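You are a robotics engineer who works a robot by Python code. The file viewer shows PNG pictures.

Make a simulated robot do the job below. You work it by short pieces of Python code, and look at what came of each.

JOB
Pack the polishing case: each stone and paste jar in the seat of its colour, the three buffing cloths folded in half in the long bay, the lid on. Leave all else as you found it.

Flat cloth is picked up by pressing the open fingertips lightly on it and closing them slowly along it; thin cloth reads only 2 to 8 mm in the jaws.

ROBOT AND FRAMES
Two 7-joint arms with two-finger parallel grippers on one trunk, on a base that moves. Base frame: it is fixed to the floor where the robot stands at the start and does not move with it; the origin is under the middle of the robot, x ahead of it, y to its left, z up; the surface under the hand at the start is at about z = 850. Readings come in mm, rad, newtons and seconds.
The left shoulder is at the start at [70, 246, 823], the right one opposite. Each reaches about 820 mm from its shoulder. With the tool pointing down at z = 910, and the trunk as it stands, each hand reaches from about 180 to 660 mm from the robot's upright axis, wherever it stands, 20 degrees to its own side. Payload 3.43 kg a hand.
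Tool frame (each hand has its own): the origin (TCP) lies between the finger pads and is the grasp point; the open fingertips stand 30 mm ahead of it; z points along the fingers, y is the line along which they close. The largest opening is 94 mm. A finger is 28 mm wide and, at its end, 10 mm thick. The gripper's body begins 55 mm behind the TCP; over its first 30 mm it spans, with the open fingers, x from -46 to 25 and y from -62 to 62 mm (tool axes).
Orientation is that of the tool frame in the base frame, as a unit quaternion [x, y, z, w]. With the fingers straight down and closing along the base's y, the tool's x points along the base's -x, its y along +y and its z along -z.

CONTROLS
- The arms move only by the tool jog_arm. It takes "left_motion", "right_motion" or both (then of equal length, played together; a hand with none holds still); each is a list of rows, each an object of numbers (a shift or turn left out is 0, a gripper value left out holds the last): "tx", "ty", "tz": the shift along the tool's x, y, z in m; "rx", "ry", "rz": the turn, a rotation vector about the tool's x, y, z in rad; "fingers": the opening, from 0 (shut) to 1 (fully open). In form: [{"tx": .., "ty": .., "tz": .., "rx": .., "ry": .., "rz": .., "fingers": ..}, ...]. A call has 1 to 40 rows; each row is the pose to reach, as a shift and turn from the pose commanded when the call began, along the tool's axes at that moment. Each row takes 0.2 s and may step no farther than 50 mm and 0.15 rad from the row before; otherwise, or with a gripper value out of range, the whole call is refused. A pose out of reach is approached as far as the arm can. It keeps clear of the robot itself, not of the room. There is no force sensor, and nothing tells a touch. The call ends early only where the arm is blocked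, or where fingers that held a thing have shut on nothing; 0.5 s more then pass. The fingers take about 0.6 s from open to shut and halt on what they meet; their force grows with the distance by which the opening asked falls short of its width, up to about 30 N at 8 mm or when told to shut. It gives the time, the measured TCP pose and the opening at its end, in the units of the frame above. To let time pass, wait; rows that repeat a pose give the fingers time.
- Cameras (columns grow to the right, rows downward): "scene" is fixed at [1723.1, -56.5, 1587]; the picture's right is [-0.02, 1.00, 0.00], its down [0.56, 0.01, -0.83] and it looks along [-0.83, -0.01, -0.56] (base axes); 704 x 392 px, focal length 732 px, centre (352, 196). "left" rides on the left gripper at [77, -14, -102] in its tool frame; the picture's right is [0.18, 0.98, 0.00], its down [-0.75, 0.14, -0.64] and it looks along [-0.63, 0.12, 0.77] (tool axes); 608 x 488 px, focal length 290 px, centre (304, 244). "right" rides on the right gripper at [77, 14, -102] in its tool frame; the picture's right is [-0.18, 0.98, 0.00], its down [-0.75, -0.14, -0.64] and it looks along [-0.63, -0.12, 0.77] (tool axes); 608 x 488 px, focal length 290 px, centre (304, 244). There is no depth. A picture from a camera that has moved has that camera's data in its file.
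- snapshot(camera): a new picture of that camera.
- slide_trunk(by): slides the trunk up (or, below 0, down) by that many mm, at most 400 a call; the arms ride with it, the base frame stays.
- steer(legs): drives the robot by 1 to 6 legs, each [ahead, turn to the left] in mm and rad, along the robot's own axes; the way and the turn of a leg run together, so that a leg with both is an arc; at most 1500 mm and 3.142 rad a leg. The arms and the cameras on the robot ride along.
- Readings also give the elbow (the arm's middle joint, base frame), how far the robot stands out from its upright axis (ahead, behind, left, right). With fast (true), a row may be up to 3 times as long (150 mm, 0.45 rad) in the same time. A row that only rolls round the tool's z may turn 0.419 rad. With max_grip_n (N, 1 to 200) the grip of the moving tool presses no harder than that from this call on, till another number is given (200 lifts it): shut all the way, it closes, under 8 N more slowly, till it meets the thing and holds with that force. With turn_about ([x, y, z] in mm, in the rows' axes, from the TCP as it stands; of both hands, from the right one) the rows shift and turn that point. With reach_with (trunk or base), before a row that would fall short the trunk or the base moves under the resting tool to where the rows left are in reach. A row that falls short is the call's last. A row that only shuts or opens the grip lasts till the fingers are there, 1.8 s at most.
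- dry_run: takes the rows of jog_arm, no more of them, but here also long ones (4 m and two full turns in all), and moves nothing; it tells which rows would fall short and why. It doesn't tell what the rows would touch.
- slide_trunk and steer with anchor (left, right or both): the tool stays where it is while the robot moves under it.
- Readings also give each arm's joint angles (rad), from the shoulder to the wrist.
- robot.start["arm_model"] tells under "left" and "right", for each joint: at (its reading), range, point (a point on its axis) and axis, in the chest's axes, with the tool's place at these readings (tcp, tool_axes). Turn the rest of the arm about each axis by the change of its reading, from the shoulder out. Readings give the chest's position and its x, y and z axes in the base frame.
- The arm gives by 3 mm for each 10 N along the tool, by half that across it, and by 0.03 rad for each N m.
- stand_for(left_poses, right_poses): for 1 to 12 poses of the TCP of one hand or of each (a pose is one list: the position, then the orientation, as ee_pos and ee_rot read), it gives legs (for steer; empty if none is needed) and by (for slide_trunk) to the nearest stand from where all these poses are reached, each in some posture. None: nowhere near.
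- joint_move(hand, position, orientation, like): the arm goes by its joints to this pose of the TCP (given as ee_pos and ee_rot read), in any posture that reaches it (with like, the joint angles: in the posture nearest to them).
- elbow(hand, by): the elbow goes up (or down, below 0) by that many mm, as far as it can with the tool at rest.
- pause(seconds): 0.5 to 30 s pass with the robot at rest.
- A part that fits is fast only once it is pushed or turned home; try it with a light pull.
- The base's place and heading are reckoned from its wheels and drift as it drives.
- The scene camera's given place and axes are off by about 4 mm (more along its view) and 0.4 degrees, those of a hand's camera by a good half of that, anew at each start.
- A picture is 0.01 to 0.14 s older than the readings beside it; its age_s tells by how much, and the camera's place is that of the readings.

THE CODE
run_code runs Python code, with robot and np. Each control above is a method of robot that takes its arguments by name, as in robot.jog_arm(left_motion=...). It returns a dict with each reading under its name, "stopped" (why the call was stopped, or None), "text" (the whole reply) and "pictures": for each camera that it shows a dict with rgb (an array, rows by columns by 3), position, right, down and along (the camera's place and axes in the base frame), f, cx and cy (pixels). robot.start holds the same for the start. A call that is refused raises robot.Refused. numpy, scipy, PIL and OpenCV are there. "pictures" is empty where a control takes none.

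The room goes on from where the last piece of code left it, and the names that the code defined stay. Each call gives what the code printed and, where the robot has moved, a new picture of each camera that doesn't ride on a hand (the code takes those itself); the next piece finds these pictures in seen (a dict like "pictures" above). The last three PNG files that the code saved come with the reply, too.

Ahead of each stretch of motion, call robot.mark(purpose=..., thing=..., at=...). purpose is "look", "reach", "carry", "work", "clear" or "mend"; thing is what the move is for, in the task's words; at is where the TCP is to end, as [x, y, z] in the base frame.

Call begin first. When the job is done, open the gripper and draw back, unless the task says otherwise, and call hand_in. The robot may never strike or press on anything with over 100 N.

Request:
begin()

```text
The code runs in /workdir/runs/start0.
time_s: 0.0
left_ee_pos: [500.7, 174.1, 1055.3]
left_ee_rot: [0.0, 1.0, 0.0, 0.001]
left_opening: 94.1
left_joint angles: [2.709, -0.024, 0.264, 0.696, 1.065, -2.712, 1.368]
left_elbow: [217.0, 231.1, 1074.0]
right_ee_pos: [386.0, -248.2, 1030.4]
right_ee_rot: [-0.001, 1.0, -0.003, 0.001]
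right_opening: 94.1
right_joint angles: [2.96, 0.641, 0.841, 1.45, 0.487, -2.653, 1.714]
right_elbow: [134.0, -402.0, 1061.0]
trunk travel left (down, up): [-403.0, 437.0]
robot x, y, heading: [-1.5, 0.6, 0.003]
stands out: [550.0, 270.0, 310.0, 480.0]
chest position: [0.0, -0.1, 823.4]
chest axes: [[1.0, 0.0, -0.0001], [0.0, 1.0, 0.0001], [0.0001, -0.0001, 1.0]]
at 0 s; pictures: scene
```

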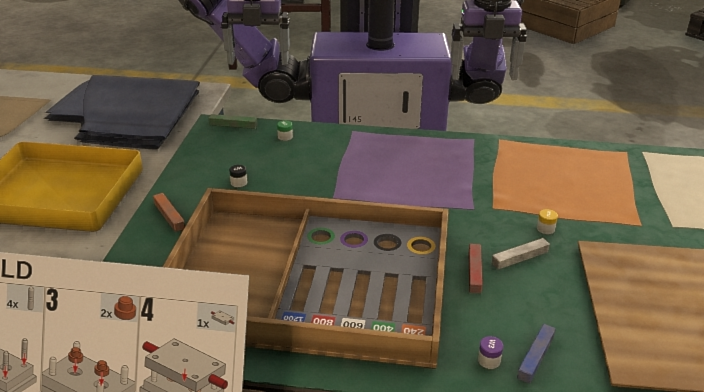

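```python
from PIL import Image
import json
print(robot.start.keys())
print(robot.start['arm_model'])
def save(p,name,scale=1):
    im=Image.fromarray(p['rgb'])
    if scale!=1: im=im.resize((im.width*scale,im.height*scale),Image.LANCZOS)
    im.save(name)
P0={}
for c in ['scene','left','right']:
    r=robot.snapshot(camera=c)
    P0[c]=r['pictures'][c]
    print({k:v for k,v in P0[c].items() if k!='rgb'})
    save(P0[c],c+'.png',2)
print(r['text'])
```

```text
dict_keys(['stopped', 'text', 'time_s', 'left_ee_pos', 'left_ee_rot', 'left_opening', 'left_joint angles', 'left_elbow', 'right_ee_pos', 'right_ee_rot', 'right_opening', 'right_joint angles', 'right_elbow', 'trunk travel left (down, up)', 'robot x, y, heading', 'stands out', 'chest position', 'chest axes', 'pictures', 'arm_model'])
{'left': {'at': [2.70858, -0.02531, 0.26372, 0.69569, 1.06395, -2.71277, 1.36816], 'range': [[-1.15192, 2.96706], [-0.40143, 2.56563], [-2.56563, 2.56563], [0.03491, 2.51327], [-2.86234, 2.86234], [-2.86234, 2.86234], [-3.00197, 3.00197]], 'point': [[69.9, 177.1, 0.1], [69.9, 246.3, 0.1], [106.3, 244.2, 78.9], [217.2, 231.3, 250.6], [299.7, 216.8, 323.6], [500.3, 174.4, 422.1], [500.4, 174.4, 367.1]], 'axis': [[0.0, -1.0, 0.0001], [-0.9077, 0.0, 0.4195], [-0.4194, 0.0252, -0.9075], [0.2468, 0.9651, -0.0873], [-0.8819, 0.1864, -0.4331], [-0.849, -0.1733, 0.4992], [-0.0013, 0.001, 1.0]], 'slides': [False, False, False, False, False, False, False], 'tcp': [500.5, 174.3, 232.1], 'tool_axes': [[-1.0, 0.0006, -0.0013], [0.0006, 1.0, -0.001], [0.0013, -0.001, -1.0]]}, 'right': {'at': [2.96043, 0.64106, 0.84073, 1.45037, 0.48747, -2.65342, 1.71374], 'range': [[-1.15192, 2.96706], [-0.40143, 2.56563], [-2.56563, 2.56563], [0.03491, 2.51327], [-2.86234, 2.86234], [-2.86234, 2.86234], [-3.00197,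 3.00197]], 'point': [[69.9, -177.0, 0.1], [69.9, -246.2, 0.1], [82.4, -298.2, 68.6], [133.5, -401.7, 237.8], [215.2, -365.6, 303.8], [385.4, -247.1, 397.2], [385.5, -247.4, 342.2]], 'axis': [[0.0, -1.0, 0.0001], [0.9837, 0.0, -0.1801], [0.1443, -0.598, 0.7884], [-0.6611, 0.5345, 0.5265], [0.7483, 0.5211, 0.4106], [0.8578, 0.1216, -0.4994], [0.0017, -0.0053, -1.0]], 'slides': [False, False, False, False, False, False, False], 'tcp': [385.7, -248.1, 207.2], 'tool_axes': [[-1.0, -0.001, -0.0017], [-0.001, 1.0, -0.0053], [0.0017, -0.0053, -1.0]]}}
{'position': array([1723.1,  -56.5, 1587. ]), 'right': array([-0.0154,  0.9999,  0.    ]), 'down': array([ 0.5575,  0.0086, -0.8301]), 'along': array([-0.83  , -0.0128, -0.5576]), 'f': 731.5, 'cx': 352.0, 'cy': 196.0, 'age_s': 0.091}
{'position': array([ 424.1,  160.2, 1158. ]), 'right': array([-0.1844,  0.9828, -0.0028]), 'down': array([0.7539, 0.1432, 0.6412]), 'along': array([ 0.6306,  0.1161, -0.7673]), 'f': 290.3, 'cx': 304.0, 'cy': 244.0, 'age_s': 0.031}
{'position': array([ 309.6, -234.3, 1132.4]), 'right': array([ 0.182 ,  0.9833, -0.0073]), 'down': array([ 0.7541, -0.1348,  0.6428]), 'along': array([ 0.6311, -0.1225, -0.766 ]), 'f': 290.3, 'cx': 304.0, 'cy': 244.0, 'age_s': 0.038}
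taken
at 0 s; pictures: scene.png, left.png, right.png
```

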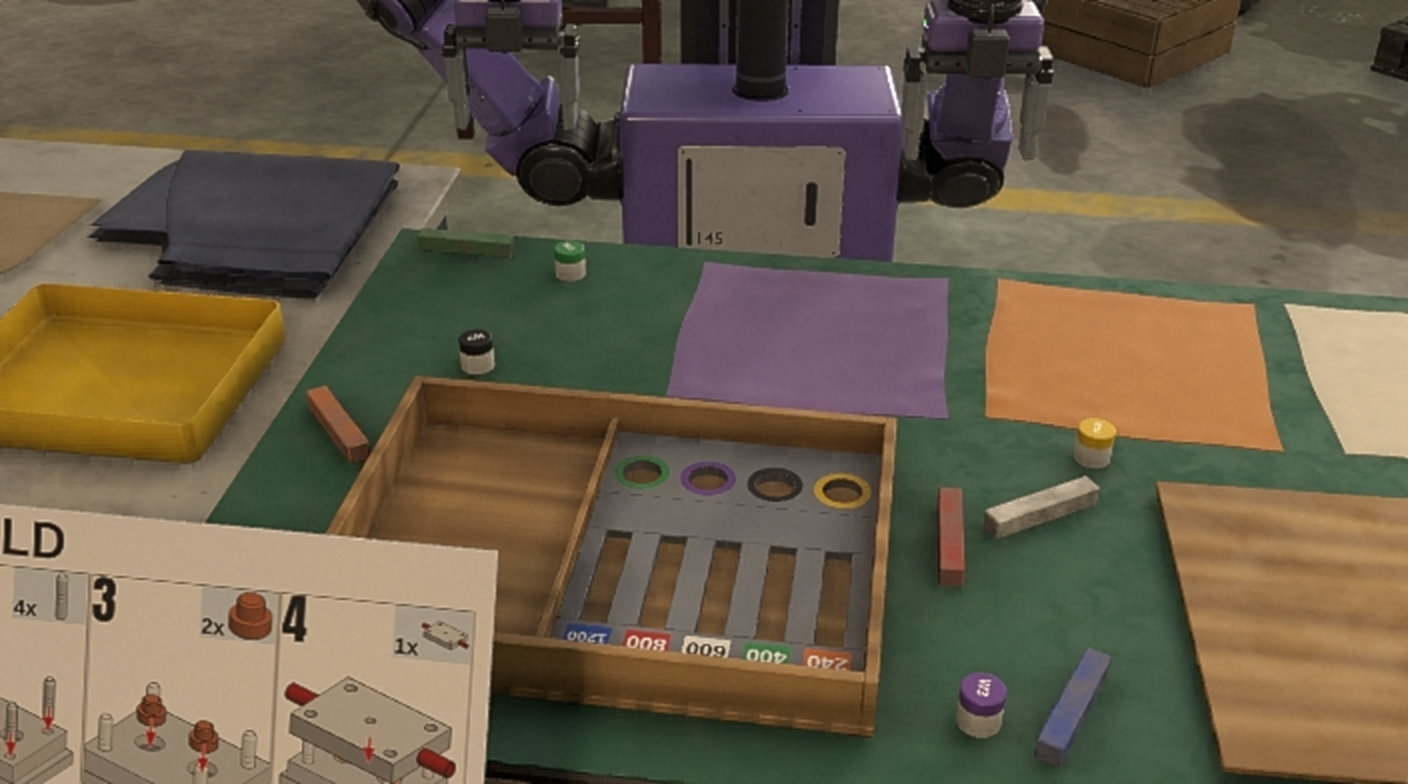

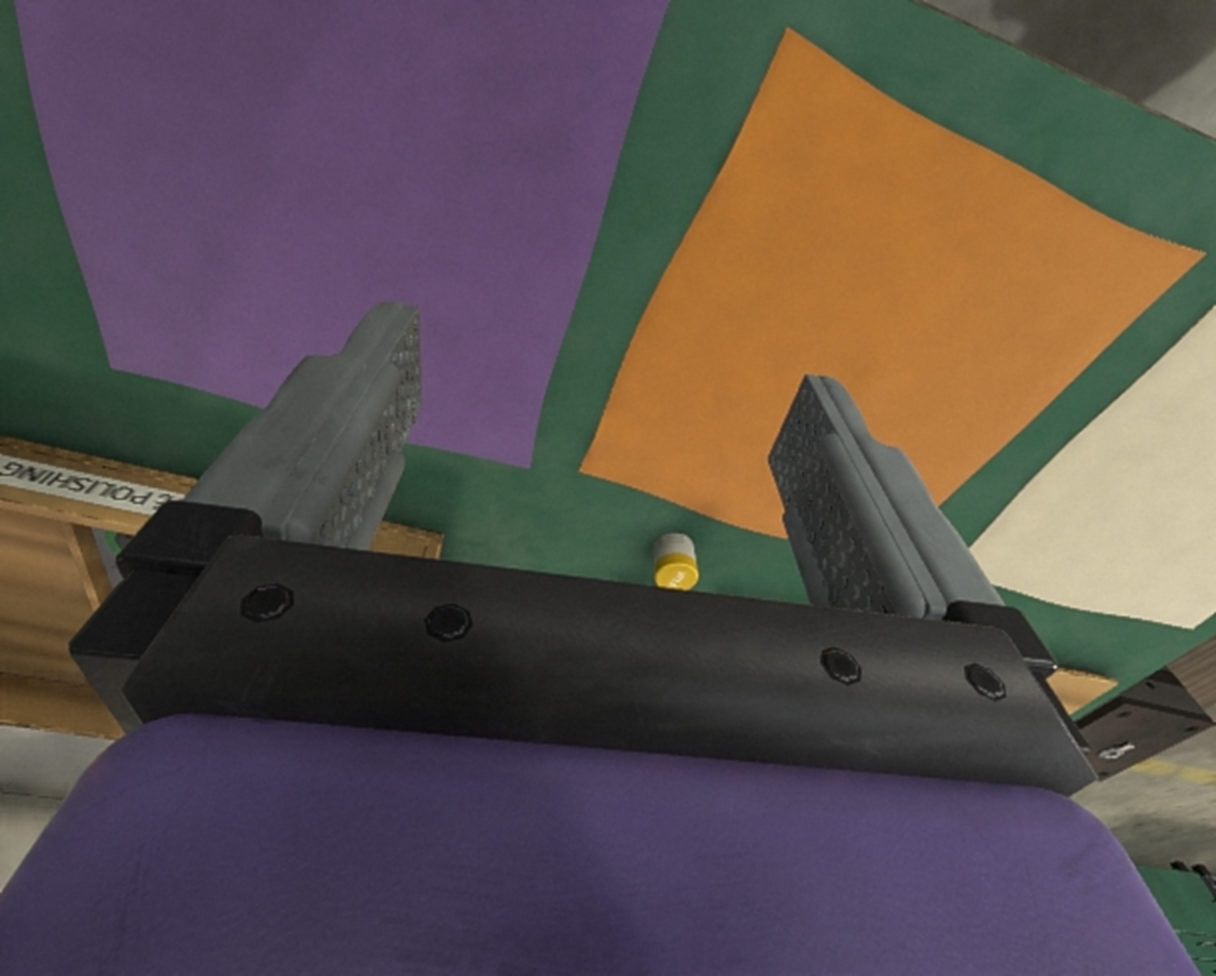

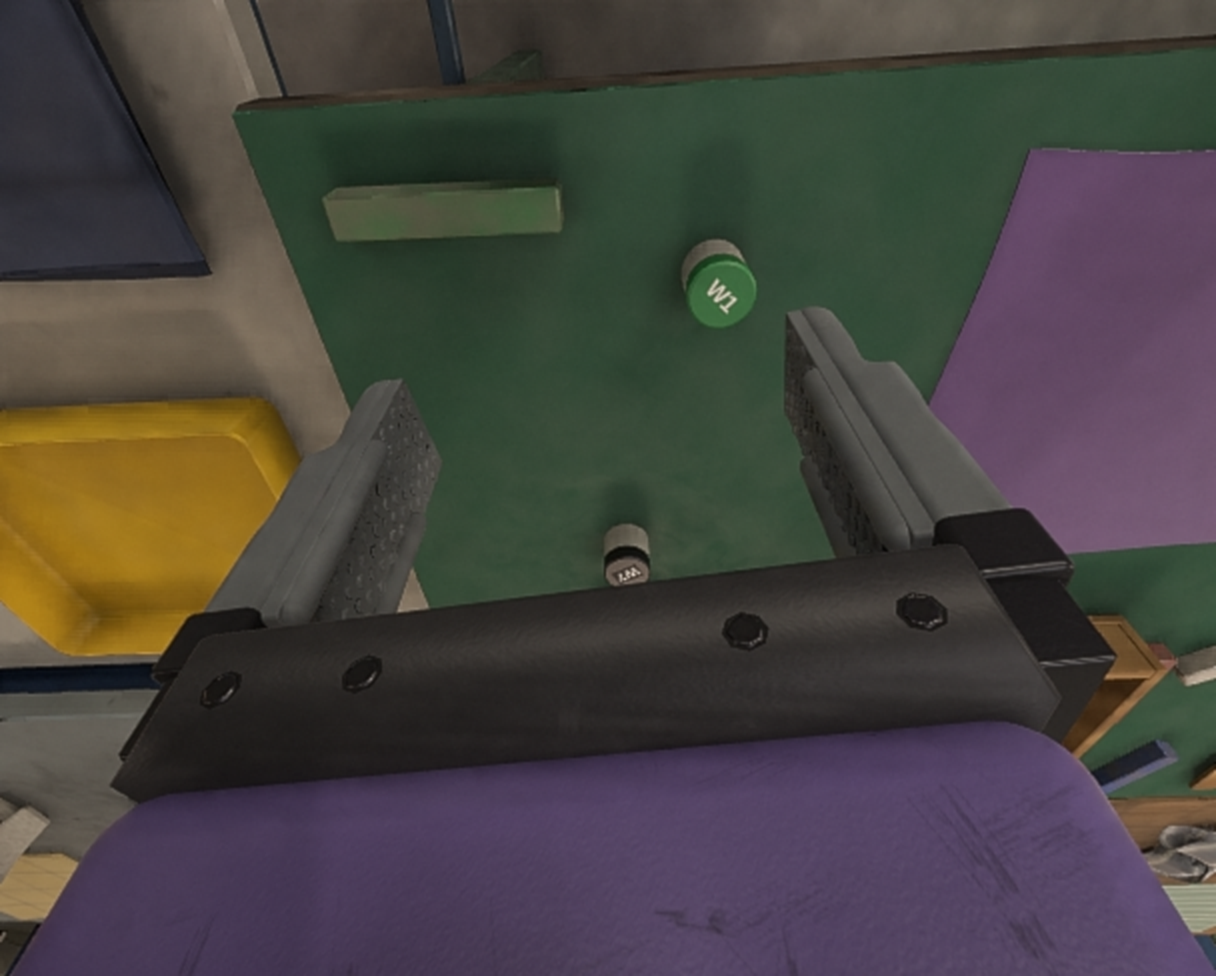

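```python
def ray(p,u,v):
    d=p['along']+p['right']*(u-p['cx'])/p['f']+p['down']*(v-p['cy'])/p['f']
    return np.array(p['position'],float), d/np.linalg.norm(d)
def bp(p,u,v,z=850,s=1):
    o,d=ray(p,u/s,v/s); return o+d*(z-o[2])/d[2]
def proj(p,X):
    d=np.array(X,float)-p['position']; z=d@p['along']
    return np.array([p['cx']+p['f']*(d@p['right'])/z,p['cy']+p['f']*(d@p['down'])/z])
def tri(obs):
    A=np.zeros((3,3));b=np.zeros(3)
    R=[ray(p,u,v) for p,u,v in obs]
    for o,d in R:
        M=np.eye(3)-np.outer(d,d);A+=M;b+=M@o
    X=np.linalg.solve(A,b)
    return X,[round(float(np.linalg.norm(np.cross(X-o,d))),1) for o,d in R]
def crop(p,box,scale,name):
    im=Image.fromarray(p['rgb']).crop(box); im=im.resize((im.width*scale,im.height*scale),Image.BICUBIC); im.save(name)
np.set_printoptions(precision=1,suppress=True)
S,L,R=P0['scene'],P0['left'],P0['right']
print('purple near-left',tri([(S,705/2,263/2),(R,1031/2,150/2)]))
print('purple far +y',tri([(S,947/2,417/2),(L,531/2,467/2)]))
print('orange near -y',tri([(S,1000/2,280/2),(L,787/2,28/2)]))
print('orange far -y',tri([(S,986/2,415/2),(L,580/2,471/2)]))
print('orange near +y',tri([(S,1255/2,305/2),(L,1205/2,253/2)]))
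print('table corner',tri([(S,401/2,229/2),(R,235/2,113/2)]))
print('green jar top',tri([(S,569/2,247/2),(R,721/2,293/2)]))
print('black jar top',tri([(S,476/2,337/2),(R,628/2,572/2)]))
print('yellow jar top',tri([(S,1096/2,427/2),(L,677/2,576/2)]))
for n,(u,v) in dict(pur1=(705,263),pur2=(948,279),pur3=(947,417),pur4=(668,395),or1=(1000,280),or2=(1255,305),or3=(1281,450),or4=(986,415),cr1=(1285,304),cr4=(1346,453),lid1=(1158,483),lid4=(1222,770),caseFRbot=(872,735),red=(950,540),white=(1040,510),blue=(1073,710),orange=(337,428),green=(466,246),pj=(980,725)).items():
    print(n,bp(S,u,v,850,2))
crop(S,(150,170,460,385),5,'a.png')
crop(S,(440,170,704,392),5,'b.png')
```

```text
purple near-left (array([389. , -73.7, 853.5]), [2.7, 2.7])
purple far +y (array([665.8, 146.7, 852.4]), [6.0, 6.0])
orange near -y (array([418.1, 229.1, 851.6]), [4.3, 4.3])
orange far -y (array([662.5, 180.2, 853.1]), [5.0, 5.0])
orange near +y (array([464.4, 471.8, 853.3]), [3.2, 3.2])
table corner (array([ 316. , -401.6,  848.1]), [5.3, 5.3])
green jar top (array([ 414.6, -209.4,  883.8]), [3.9, 3.9])
black jar top (array([ 588.2, -278.5,  882.2]), [4.0, 4.0])
yellow jar top (array([719.3, 260. , 882.4]), [4.5, 4.5])
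pur1 [385.5 -76.1 850. ]
pur2 [415.4 172.4 850. ]
pur3 [662.3 141.3 850. ]
pur4 [ 631.4 -105.8  850. ]
or1 [416.6 225.2 850. ]
or2 [463.  470.3 850. ]
or3 [707.2 420.1 850. ]
or4 [658.6 176.1 850. ]
cr1 [460.6 500.6 850. ]
cr4 [710.7 474.1 850. ]
lid1 [755.2 304.  850. ]
lid4 [1063.1  271.4  850. ]
caseFRbot [1036.2   45.4  850. ]
red [831.5 122.9 850. ]
white [792.6 200.2 850. ]
blue [1011.4  184.4  850. ]
orange [ 687.2 -392.4  850. ]
green [ 352.2 -330.2  850. ]
pj [1026.1  119.   850. ]
at 0 s; pictures: a.png, b.png
```

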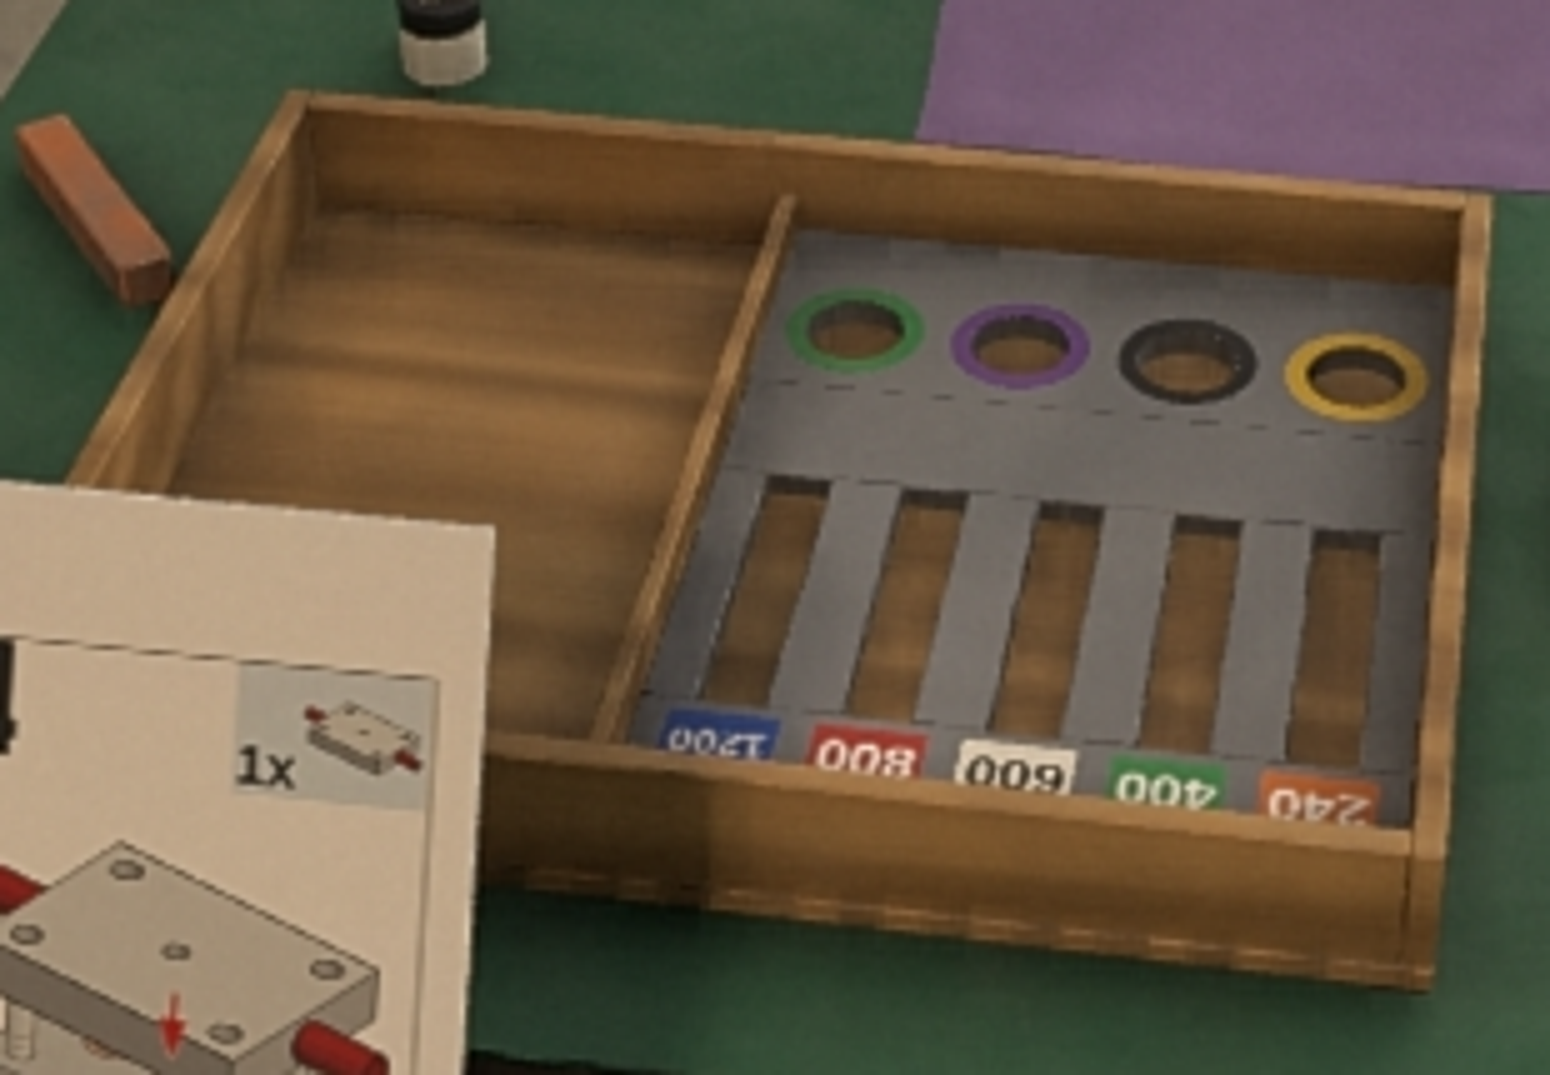

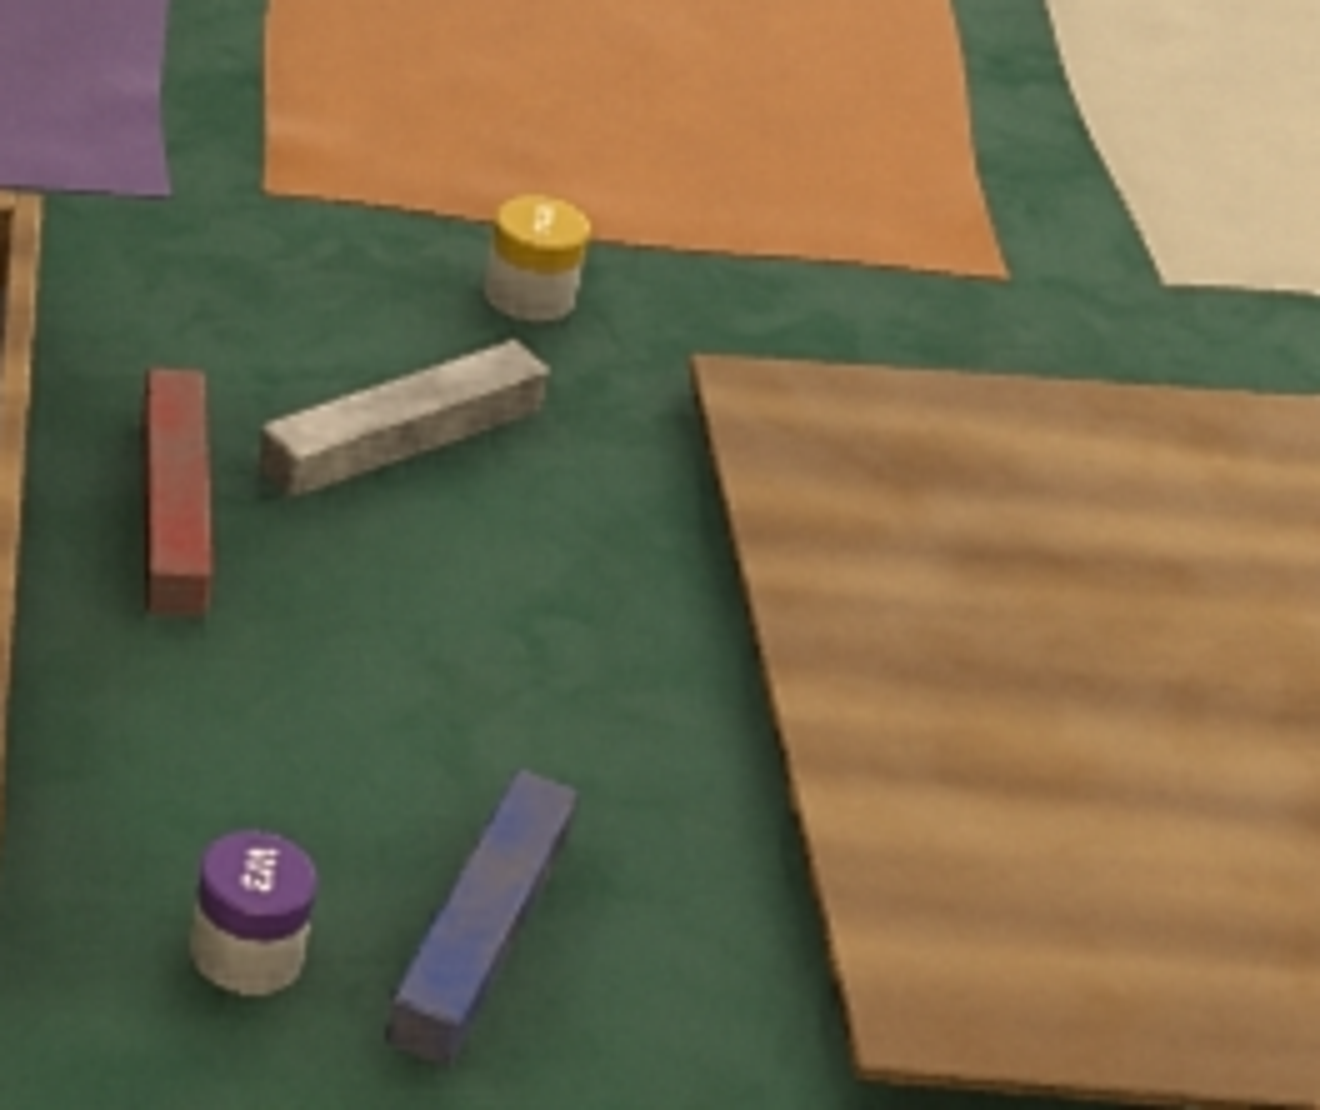

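```python
def sa(u,v): return (150+u/5,170+v/5)
def sb(u,v): return (440+u/5,170+v/5)
B=bp(S,*sa(1432,990),850); print(B)
for z in (900,905,910,915,920):
    print(z,bp(S,*sa(1447,858),z),bp(S,*sa(1493,197),z),bp(S,*sa(290,90),z))
print('table edge',bp(S,401,229,850,2),bp(S,1408,297,850,2),bp(S,207,522,850,2),bp(S,490,764,850,2),bp(S,800,783,850,2))
q=[0,1,0,0]
for name,kw in dict(pj=dict(left_poses=[[1020,119,880]+q]),slot=dict(right_poses=[[920,-130,890]+q]),slotl=dict(left_poses=[[920,0,890]+q]),lid=dict(left_poses=[[930,510,900]+q]),gr=dict(right_poses=[[360,-330,880]+q]),org=dict(right_poses=[[700,-390,880]+q]),bay=dict(right_poses=[[970,-300,900]+q])).items():
    try:
        r=robot.stand_for(**kw); print(name,r['text'])
    except Exception as e: print(name,e)
crop(S,(170,0,560,140),4,'a.png')
crop(R,(0,0,608,130),2,'b.png')
```

```text
[1037.1   45.9  850. ]
900 [1038.    46.5  900. ] [737.4  86.7 900. ] [ 679.7 -319.2  900. ]
905 [1042.9   45.8  905. ] [744.6  85.7 905. ] [ 687.3 -317.3  905. ]
910 [1047.9   45.   910. ] [751.8  84.6 910. ] [ 694.9 -315.4  910. ]
915 [1052.9   44.3  915. ] [759.   83.6 915. ] [ 702.5 -313.4  915. ]
920 [1057.9   43.5  920. ] [766.1  82.5 920. ] [ 710.1 -311.5  920. ]
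table edge [ 314.5 -406.4  850. ] [444.8 628.  850. ] [ 818.2 -467.1  850. ] [1065.4 -206.9  850. ] [1078.2   -4.4  850. ]
pj legs: [[0.0, 0.38], [403.9, 0.0], [0.0, -0.904]]
by: 300.0
slot legs: [[375.0, 0.0]]
by: 300.0
slotl legs: [[375.0, 0.0], [0.0, -0.262]]
by: 300.0
lid legs: [[0.0, 0.38], [403.9, 0.0], [0.0, -0.38]]
by: 300.0
gr legs: []
by: 0.0
org legs: [[0.0, -0.464], [167.7, 0.0], [0.0, 0.464]]
by: 100.0
bay legs: [[300.0, 0.0], [0.0, 0.524]]
by: 300.0
at 0 s; pictures: scene, a.png, b.png
```

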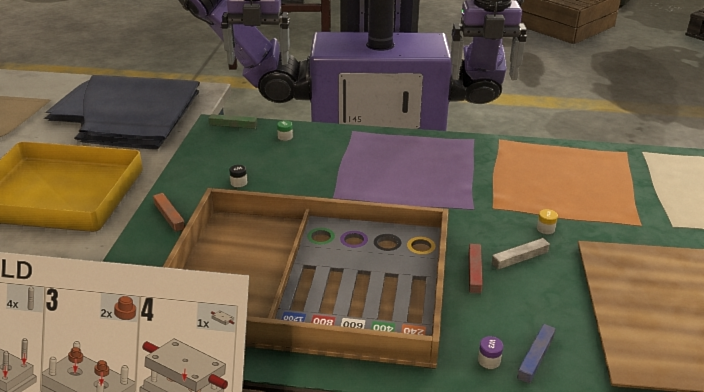

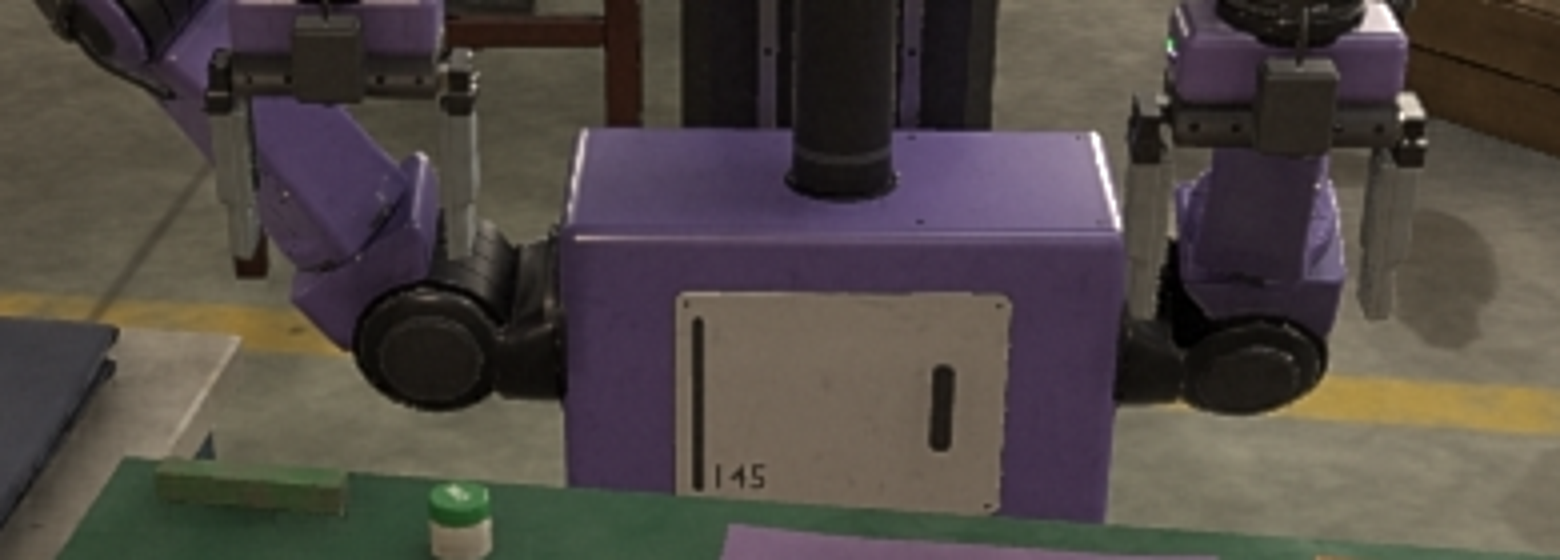

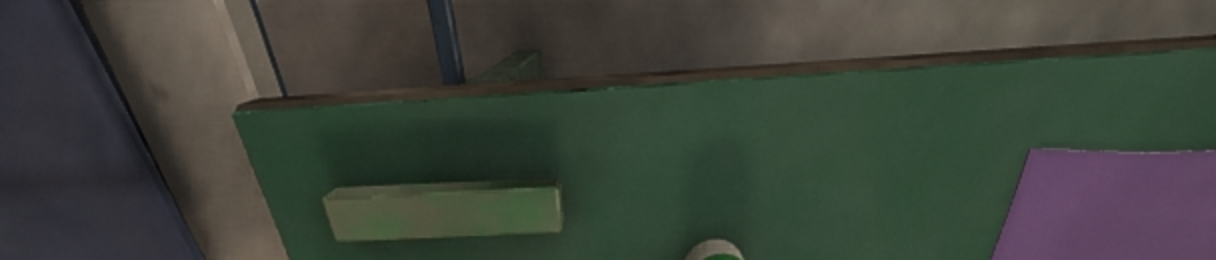

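```python
from scipy.spatial.transform import Rotation as Rot, Slerp
from scipy.optimize import least_squares
import cv2, pickle
AM=robot.start['arm_model']
def fk(h,q):
    m=AM[h]; Rm=np.eye(3); t=np.zeros(3); pts=[]
    for i in range(7):
        a=np.array(m['axis'][i]);a=a/np.linalg.norm(a); p=np.array(m['point'][i])
        pts.append(Rm@p+t)
        Ri=Rot.from_rotvec(a*(q[i]-m['at'][i])).as_matrix()
        t=Rm@(p-Ri@p)+t; Rm=Rm@Ri
    return Rm@np.array(m['tcp'])+t, Rm@np.array(m['tool_axes']).T, pts
def Rz(a): return Rot.from_euler('z',a).as_matrix()
D0=np.diag([-1.,1,-1])
def down(psi): return Rz(psi)@D0
def ik(h,pos,Rm,stand,q0,w=0.02):
    # stand=(x,y,heading,chest z)
    pc=Rz(-stand[2])@(np.array(pos,float)-np.array([stand[0],stand[1],stand[3]])); Rc=Rz(-stand[2])@Rm
    rg=np.array(AM[h]['range']); q0=np.clip(q0,rg[:,0]+.03,rg[:,1]-.03)
    def f(q):
        p,Rr,_=fk(h,q); return np.r_[(p-pc)/100,Rot.from_matrix(Rr@Rc.T).as_rotvec()*2,w*(q-q0)]
    s=least_squares(f,q0,bounds=(rg[:,0]+.02,rg[:,1]-.02))
    p,Rr,pts=fk(h,s.x)
    el=Rz(stand[2])@pts[3]+np.array([stand[0],stand[1],stand[3]])
    return s.x,round(float(np.linalg.norm(p-pc)),1),round(float(np.linalg.norm(Rot.from_matrix(Rr@Rc.T).as_rotvec())),3),el
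TH=-0.135
def uv(p): return Rz(-TH)@np.array(p,float)
def xy(p): return Rz(TH)@np.array(p,float)
zi=868
for n,(a,b) in dict(green=(855,331),purple=(1020,346),black=(1188,361),yellow=(1356,377),s1a=(768,476),s1b=(832,481),s1c=(768,708),s1d=(698,701),s5a=(1313,529),s5b=(1381,535),s5c=(1361,770),s5d=(1286,762),wall=(1452,287),wall2=(795,230)).items():
    X=bp(S,*sa(a,b),zi); print(n,X,uv(X))
for n,(a,b) in dict(c1=(290,90),c2=(1493,197),c3=(1447,858),i1=(308,106),i2=(1463,211),i3=(1412,829)).items():
    X=bp(S,*sa(a,b),900); print(n,X,uv(X))
for n,pp in dict(red=[(147,369),(204,370),(210,572),(150,572)],white=[(263,428),(515,339),(549,371),(295,461)],blue=[(524,769),(577,791),(450,1023),(392,998)]).items():
    X=np.array([bp(S,*sb(a,b),866) for a,b in pp]); print(n,X.mean(0),uv(X.mean(0)),np.linalg.norm(X-np.roll(X,1,0),axis=1))
X=np.array([bp(R,a,b,866,2) for a,b in [(324,200),(559,187),(562,232),(337,241)]]);print('green stone',X,X.mean(0),np.linalg.norm(X-np.roll(X,1,0),axis=1))
print('green jar',bp(R,721,293,883,2),bp(R,686,293,883,2),bp(R,756,293,883,2))
crop(R,(150,70,400,180),6,'a.png')
# chest
for z in (880,900,920): print(z,bp(S,170+562/4,236/4,z),bp(S,170+1120/4,236/4,z),bp(S,170+582/4,130/4,z),bp(S,170+1098/4,132/4,z))
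```

```text
green [ 771.1 -121.7  868. ] [780.5 -16.8 868. ]
purple [778.3 -67.8 868. ] [780.4  37.5 868. ]
black [785.4 -13.6 868. ] [780.1  92.2 868. ]
yellow [793.  40. 868.] [780.4 146.4 868. ]
s1a [ 845.7 -144.8  868. ] [857.5 -29.7 868. ]
s1b [ 847.9 -124.9  868. ] [856.9  -9.7 868. ]
s1c [ 949.7 -137.5  868. ] [959.6  -8.4 868. ]
s1d [ 947.1 -157.7  868. ] [959.7 -28.8 868. ]
s5a [868.4  22.2 868. ] [857.5 138.9 868. ]
s5b [870.9  42.7 868. ] [857.3 159.5 868. ]
s5c [972.3  30.1 868. ] [959.4 160.7 868. ]
s5d [969.4   9.3 868. ] [959.4 139.7 868. ]
wall [743.9  74.9 868. ] [727.  174.3 868. ]
wall2 [ 714.7 -144.9  868. ] [727.7 -47.4 868. ]
c1 [ 679.7 -319.2  900. ] [ 716.5 -224.8  900. ]
c2 [737.4  86.7 900. ] [719.1 185.2 900. ]
c3 [1038.    46.5  900. ] [1022.3  185.8  900. ]
i1 [ 689.5 -311.3  900. ] [ 725.1 -215.6  900. ]
i2 [745.6  76.2 900. ] [728.5 175.8 900. ]
i3 [1027.6   38.2  900. ] [1013.1  176.2  900. ]
red [834.8 121.8 866. ] [810.8 233.1 866. ] [100.2  18.3  99.7  18. ]
white [799.4 199.3 866. ] [765.3 305.1 866. ] [ 18.  100.8  18.5 100.5]
blue [1014.4  183.1  866. ] [980.5 317.9 866. ] [100.3  15.5  99.9  15.9]
green stone [[ 351.  -366.5  866. ]
 [ 364.1 -267.2  866. ]
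 [ 381.8 -270.1  866. ]
 [ 367.5 -369.1  866. ]] [ 366.1 -318.2  866. ] [ 16.7 100.2  17.9 100. ]
green jar [ 414.4 -205.3  883. ] [ 411.7 -220.4  883. ] [ 417.1 -190.3  883. ]
880 [  81.8 -181.6  880. ] [ 76.7 153.7 880. ] [ -89.4 -179.3  880. ] [-91.1 155.5 880. ]
900 [ 128.3 -178.   900. ] [123.2 147.7 900. ] [ -38.1 -175.8  900. ] [-39.8 149.5 900. ]
920 [ 174.7 -174.5  920. ] [169.8 141.8 920. ] [  13.1 -172.3  920. ] [ 11.6 143.5 920. ]
at 0 s; pictures: a.png
```

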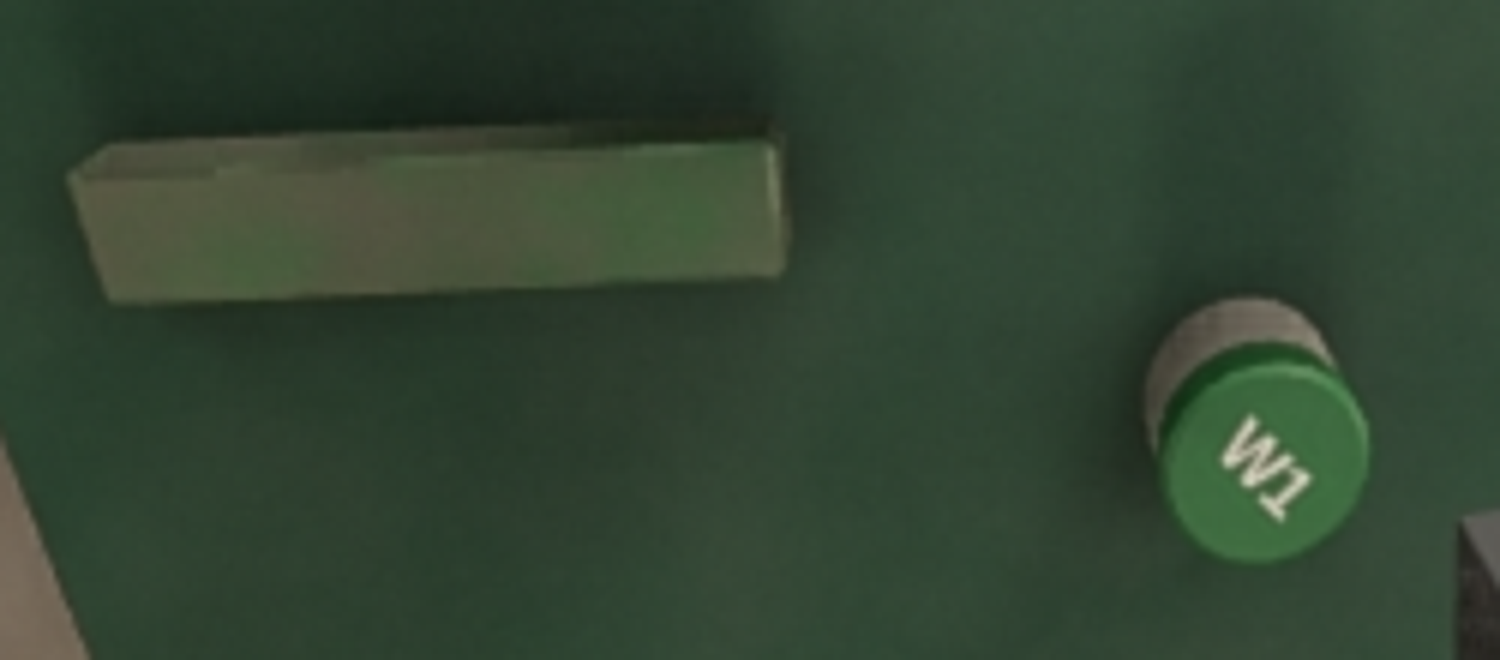

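```python
for h in ('left','right'):
    q=np.array(AM[h]['at']);
    for j4 in (0.04,0.2,0.3,0.5,2.3,2.5):
        q[3]=j4;_,_,pts=fk(h,q);print(h,j4,round(np.linalg.norm(pts[5]-pts[1]),1),end='; ')
print()
for x in (1040,1060,1080,1100,1130):
    try: print(x,robot.stand_for(left_poses=[[x,150,890,0,1,0,0]])['text'])
    except Exception as e: print(e)
TL=dict(red=(811,243),white=(765,315),blue=(980,328),yj=(679,361),pj=(1002,261),sblue=(908,-9),sred=(908,33),swhite=(908,75),gseat=(780,-7),pseat=(780,47),yseat=(780,156))
TR=dict(orange=(743,-284),bj=(619,-190),sgreen=(908,118),sorange=(908,160),bseat=(780,102))
best=[]
for u0 in range(300,391,10):
  for v0 in range(-50,200,10):
    for hd in np.arange(-.4,.41,.05):
        c,s=np.cos(hd),np.sin(hd); m=1e9
        for T,sg in ((TL,1),(TR,-1)):
            sh=np.array([u0+70*c-sg*246*s,v0+70*s+sg*246*c])
            for p in T.values():
                d=np.hypot(*(np.array(p)-sh)); m=min(m,615-np.hypot(d,125),(d-215)/2)
        best.append((round(m),u0,v0,round(hd,2)))
best.sort(reverse=True);print(best[:12]); print([b for b in best if b[1]<=370][:8]);print([b for b in best if b[3]==0][:8])
```

```text
left 0.04 625.1; left 0.2 626.8; left 0.3 625.9; left 0.5 619.4; left 2.3 311.7; left 2.5 256.6; right 0.04 625.1; right 0.2 626.9; right 0.3 625.9; right 0.5 619.4; right 2.3 311.7; right 2.5 256.5; 
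1040 legs: [[0.0, 0.244], [309.2, 0.0], [0.0, -1.292]]
by: 300.0
1060 legs: [[0.0, 0.244], [309.2, 0.0], [0.0, -1.292]]
by: 300.0
1080 legs: [[0.0, 0.244], [309.2, 0.0], [0.0, -1.292]]
by: 300.0
1100 legs: [[0.0, 0.244], [309.2, 0.0], [0.0, -1.292]]
by: 300.0
1130 legs: [[0.0, 0.244], [309.2, 0.0], [0.0, -1.292]]
by: 300.0
[(8, 350, 120, np.float64(-0.1)), (7, 350, 110, np.float64(-0.1)), (5, 360, 140, np.float64(-0.1)), (5, 360, 130, np.float64(-0.1)), (5, 350, 130, np.float64(-0.1)), (4, 350, 150, np.float64(-0.15)), (4, 350, 140, np.float64(-0.15)), (4, 350, 130, np.float64(-0.15)), (3, 360, 120, np.float64(-0.1)), (3, 340, 120, np.float64(-0.1)), (3, 340, 100, np.float64(-0.05)), (2, 360, 110, np.float64(-0.1))]
[(8, 350, 120, np.float64(-0.1)), (7, 350, 110, np.float64(-0.1)), (5, 360, 140, np.float64(-0.1)), (5, 360, 130, np.float64(-0.1)), (5, 350, 130, np.float64(-0.1)), (4, 350, 150, np.float64(-0.15)), (4, 350, 140, np.float64(-0.15)), (4, 350, 130, np.float64(-0.15))]
[(-2, 340, 80, np.float64(-0.0)), (-3, 340, 70, np.float64(-0.0)), (-4, 340, 90, np.float64(-0.0)), (-4, 340, 60, np.float64(-0.0)), (-6, 350, 100, np.float64(-0.0)), (-6, 330, 80, np.float64(-0.0)), (-7, 350, 110, np.float64(-0.0)), (-7, 350, 90, np.float64(-0.0))]
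at 0 s; pictures: scene
```

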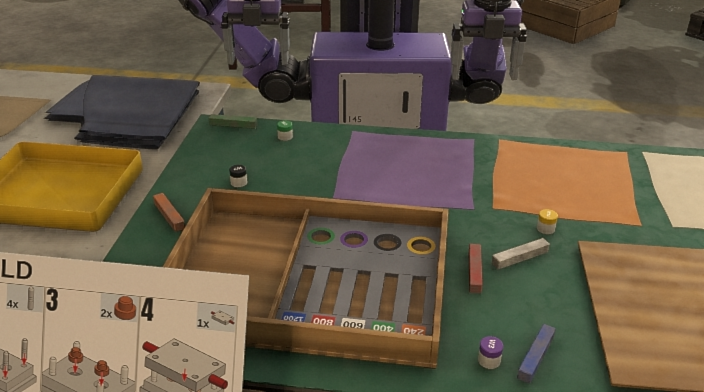

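```python
qq=list(Rot.from_matrix(down(TH)).as_quat())
for u in (960,1000,1030,1060,1090,1120):
    try: print(u,robot.stand_for(left_poses=[list(xy([u,346,900]))+qq],right_poses=[list(xy([u,-146,900]))+qq])['text'])
    except Exception as e: print(u,e)
jobs=[('R',['sgreen']),('L',['gseat']),('R',['orange','sorange']),('R',['bj','bseat']),('L',['red','sred']),('L',['white','swhite']),('L',['blue','sblue']),('L',['yj','yseat']),('L',['pj','pseat'])]
T={**TL,**TR}
def marg(u0,v0,hd,job):
    sg=1 if job[0]=='L' else -1; c,s=np.cos(hd),np.sin(hd)
    sh=np.array([u0+70*c-sg*246*s,v0+70*s+sg*246*c]); m=1e9
    for k in job[1]:
        d=np.hypot(*(np.array(T[k])-sh)); m=min(m,620-np.hypot(d,135),(d-240))
    return m
best=[]
hs=np.arange(-.5,.51,.05)
for u0 in range(300,381,10):
  for v0 in range(-20,260,10):
    ok=[h for h in hs if u0-45*np.cos(h)+105*abs(np.sin(h))<345]
    M=np.array([[marg(u0,v0,h,j) for j in jobs] for h in ok])
    for i in range(len(ok)):
        for j in range(i,len(ok)):
            best.append((round(np.maximum(M[i],M[j]).min()),u0,v0,round(float(ok[i]),2),round(float(ok[j]),2)))
best.sort(reverse=True);print(best[:10])
b=best[0]
for j in jobs: print(j,round(marg(b[1],b[2],b[3],j)),round(marg(b[1],b[2],b[4],j)))
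```

```text
960 legs: [[375.0, 0.0]]
by: 300.0
1000 legs: [[375.0, 0.0]]
by: 300.0
1030 legs: None
by: None
1060 legs: None
by: None
1090 legs: None
by: None
1120 legs: None
by: None
[(60, 320, 80, -0.3, 0.45), (60, 320, 80, -0.3, 0.4), (60, 320, 80, -0.3, 0.35), (60, 320, 80, -0.3, 0.3), (59, 320, 80, -0.3, 0.5), (57, 320, 90, -0.3, 0.45), (57, 320, 90, -0.3, 0.4), (57, 320, 90, -0.3, 0.35), (57, 320, 90, -0.3, 0.3), (57, 320, 90, -0.3, 0.25)]
('R', ['sgreen']) -56 125
('L', ['gseat']) 160 -2
('R', ['orange', 'sorange']) -75 66
('R', ['bj', 'bseat']) 61 -89
('L', ['red', 'sred']) 84 -92
('L', ['white', 'swhite']) 66 -75
('L', ['blue', 'sblue']) 62 -111
('L', ['yj', 'yseat']) -11 69
('L', ['pj', 'pseat']) 60 -122
at 0 s; pictures: scene
```

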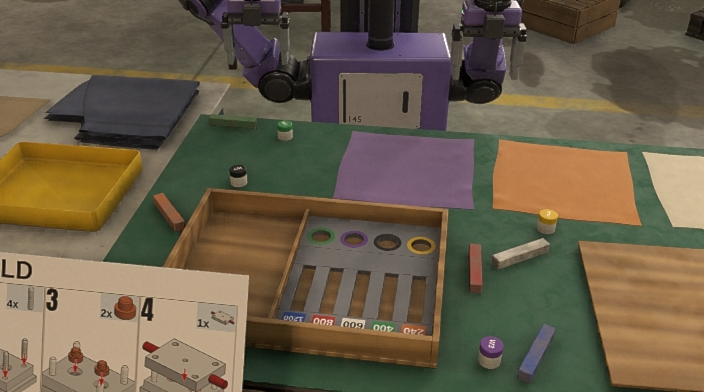

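```python
ST=dict(robot.start)
def upd(r):
    global ST
    for k,v in r.items():
        if k not in('pictures',): ST[k]=v
    if r.get('stopped'): print('STOPPED:',r['stopped'])
    return r
def pose(h): return np.array(ST[h+'_ee_pos'],float),Rot.from_quat(ST[h+'_ee_rot']).as_matrix()
def yaw(Rm): return float(np.arctan2(-Rm[1,0],-Rm[0,0]))
def show():
    for h in ('left','right'):
        p,Rm=pose(h); print(h,p,'yaw %.3f'%yaw(Rm),'z-axis',np.round(Rm[:,2],3).tolist(),'open',ST[h+'_opening'],'elbow',ST[h+'_elbow'],'q',ST[h+'_joint angles'])
    print('base',ST['robot x, y, heading'],'chest',ST['chest position'],'t',ST['time_s'],'out',ST['stands out'])
for hd in (.15,.2,.25): print(hd,[(j[1][0],round(marg(320,80,hd,j))) for j in jobs])
robot.mark(purpose='reach',thing='green stone',at=[366,-318,890])
r=upd(robot.slide_trunk(by=390,anchor='both')); print(r['text']); show()
```

```text
0.15 [('sgreen', 51), ('gseat', 57), ('orange', 30), ('bj', -43), ('red', -26), ('white', -8), ('blue', -47), ('yj', 88), ('pj', -47)]
0.2 [('sgreen', 63), ('gseat', 46), ('orange', 42), ('bj', -53), ('red', -38), ('white', -19), ('blue', -58), ('yj', 100), ('pj', -60)]
0.25 [('sgreen', 76), ('gseat', 36), ('orange', 54), ('bj', -63), ('red', -49), ('white', -31), ('blue', -69), ('yj', 113), ('pj', -72)]
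time_s: 6.3
left_ee_pos: [501.0, 174.0, 1054.7]
left_ee_rot: [0.0, 1.0, 0.0, 0.0]
left_opening: 94.1
left_joint angles: [2.623, -0.058, 0.161, 1.791, 0.218, -0.969, 0.452]
left_elbow: [238.0, 225.0, 1448.0]
right_ee_pos: [385.7, -248.4, 1030.1]
right_ee_rot: [-0.002, 1.0, -0.001, 0.001]
right_opening: 94.1
right_joint angles: [2.257, 1.197, 0.874, 2.288, -0.925, -1.66, 1.489]
right_elbow: [180.0, -508.0, 1277.0]
trunk travel left (down, up): [-793.0, 47.0]
robot x, y, heading: [-1.5, 0.6, 0.003]
stands out: [560.0, 270.0, 310.0, 580.0]
chest position: [0.2, -0.1, 1211.8]
chest axes: [[1.0, 0.0, -0.0002], [0.0, 1.0, 0.0], [0.0002, 0.0, 1.0]]
left [ 501.   174.  1054.7] yaw -0.000 z-axis [0.0, 0.0, -1.0] open 94.1 elbow [238.0, 225.0, 1448.0] q [2.623, -0.058, 0.161, 1.791, 0.218, -0.969, 0.452]
right [ 385.7 -248.4 1030.1] yaw 0.004 z-axis [0.002, -0.002, -1.0] open 94.1 elbow [180.0, -508.0, 1277.0] q [2.257, 1.197, 0.874, 2.288, -0.925, -1.66, 1.489]
base [-1.5, 0.6, 0.003] chest [0.2, -0.1, 1211.8] t 6.3 out [560.0, 270.0, 310.0, 580.0]
at 6 s; pictures: scene
```

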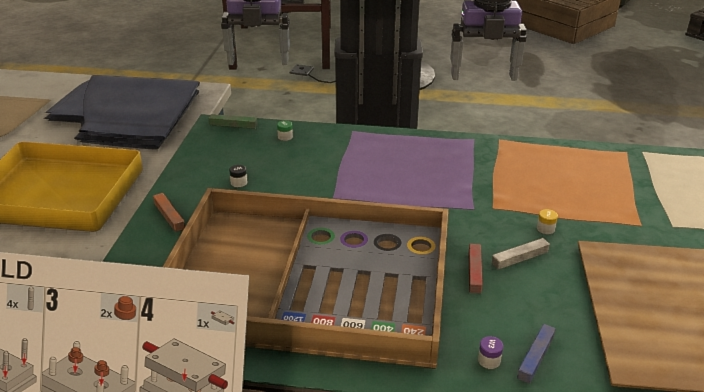

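```python
GCMD={'left':94.,'right':94.}
def W(p,R=None,g=None,v=210,w=0.68): return dict(p=np.array(p,float),R=(down(R) if np.isscalar(R) else R),g=g,v=v,w=w)
def timeline(h,wps):
    p,Rm=pose(h); ts=[0.];ps=[p];Rs=[Rm];gs=[GCMD[h]]
    for w in wps:
        R1=Rs[-1] if w['R'] is None else w['R']; g=gs[-1] if w['g'] is None else w['g']
        ang=np.linalg.norm(Rot.from_matrix(Rs[-1].T@R1).as_rotvec())
        dt=w.get('dt') or max(np.linalg.norm(w['p']-ps[-1])/w['v'],ang/w['w'],0.05)
        ts.append(ts[-1]+dt);ps.append(w['p']);Rs.append(R1);gs.append(g)
    return np.array(ts),np.array(ps),Rs,np.array(gs)
def sample(tl,n,sm,stretch=True):
    ts,ps,Rs,gs=tl; Tt=n*0.2-sm
    if stretch: ts=ts*Tt/ts[-1]
    sl=Slerp(ts,Rot.from_matrix(np.array(Rs))); out=[]
    for i in range(1,n+1):
        tt=np.clip(i*0.2-np.linspace(0,sm,9),0,ts[-1])
        p=np.array([np.interp(tt,ts,ps[:,k]).mean() for k in range(3)])
        out.append((p,sl(tt).mean().as_matrix(),float(np.interp(tt,ts,gs).mean())))
    return out
def torows(h,smp):
    p0,R0=pose(h); rows=[]
    for p,Rm,g in smp:
        t=R0.T@(p-p0)/1000; rv=Rot.from_matrix(R0.T@Rm).as_rotvec()
        rows.append(dict(tx=t[0],ty=t[1],tz=t[2],rx=rv[0],ry=rv[1],rz=rv[2],fingers=float(np.clip(g/94,0,1))))
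    return [{k:round(float(v),5) for k,v in r.items()} for r in rows]
def move(left=None,right=None,sm=0.4,dry=False,stretch=True,**kw):
    tls={h:timeline(h,w) for h,w in (('left',left),('right',right)) if w}
    n=int(np.ceil((max(t[0][-1] for t in tls.values())+sm)/0.2-1e-6))
    args={h+'_motion':torows(h,sample(t,n,sm,stretch)) for h,t in tls.items()}
    if dry:
        r=robot.dry_run(**args); print('DRY',n,r['text']); return r
    r=upd(robot.jog_arm(**args,**kw))
    for h,t in tls.items():
        GCMD[h]=t[3][-1]
        e=np.linalg.norm(pose(h)[0]-t[1][-1])
        if e>2.5: print('!! off by',round(e,1),h,r['text'])
    return r
def grip(left=None,right=None,**kw):
    args={}
    for h,g in (('left',left),('right',right)):
        if g is not None: args[h+'_motion']=[dict(fingers=g/94)]; GCMD[h]=g
    return upd(robot.jog_arm(**args,**kw))
PIC={'S0':S,'L0':L,'R0':R}
for k,h in (('L0','left'),('R0','right')):
    PIC[k]['tool']=(np.array(robot.start[h+'_ee_pos'],float),Rot.from_quat(robot.start[h+'_ee_rot']).as_matrix());PIC[k]['stand']=0;PIC[k]['cam']=h
STAND=0
def snap(c,name,scale=2):
    r=robot.snapshot(camera=c); p=r['pictures'][c]; p['cam']=c; p['stand']=STAND
    if c!='scene': p['tool']=pose(c); p['open']=ST[c+'_opening']
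    PIC[name]=p
    if scale: save(p,name+'.png',scale)
    return p
wr=[W([366,-322,935],1.433,50)]
wl=[W([450,-20,1000],-0.9,60)]
move(left=wl,right=wr,dry=True)
```

```text
DRY 13 every row is in reach
at 6 s; pictures: scene
```

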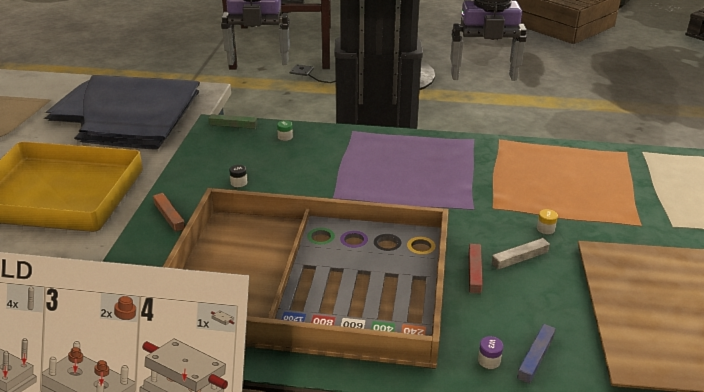

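```python
robot.mark(purpose='reach',thing='green stone',at=[366,-322,935])
move(left=wl,right=wr); show()
snap('right','R1');snap('left','L1')
```

```text
left [ 449.7  -19.6 1000.9] yaw -0.900 z-axis [-0.002, 0.001, -1.0] open 59.8 elbow [270.0, 163.0, 1408.0] q [2.429, -0.232, 0.599, 1.669, -0.08, -0.918, 0.175]
right [ 366.1 -322.2  935.8] yaw 1.434 z-axis [-0.003, -0.003, -1.0] open 51.4 elbow [122.0, -533.0, 1217.0] q [2.063, 1.478, 0.773, 2.276, -1.278, -1.567, -0.169]
base [-1.5, 0.6, 0.003] chest [0.3, 0.1, 1213.3] t 9.4 out [510.0, 270.0, 310.0, 600.0]
at 9 s; pictures: scene, R1.png, L1.png
```

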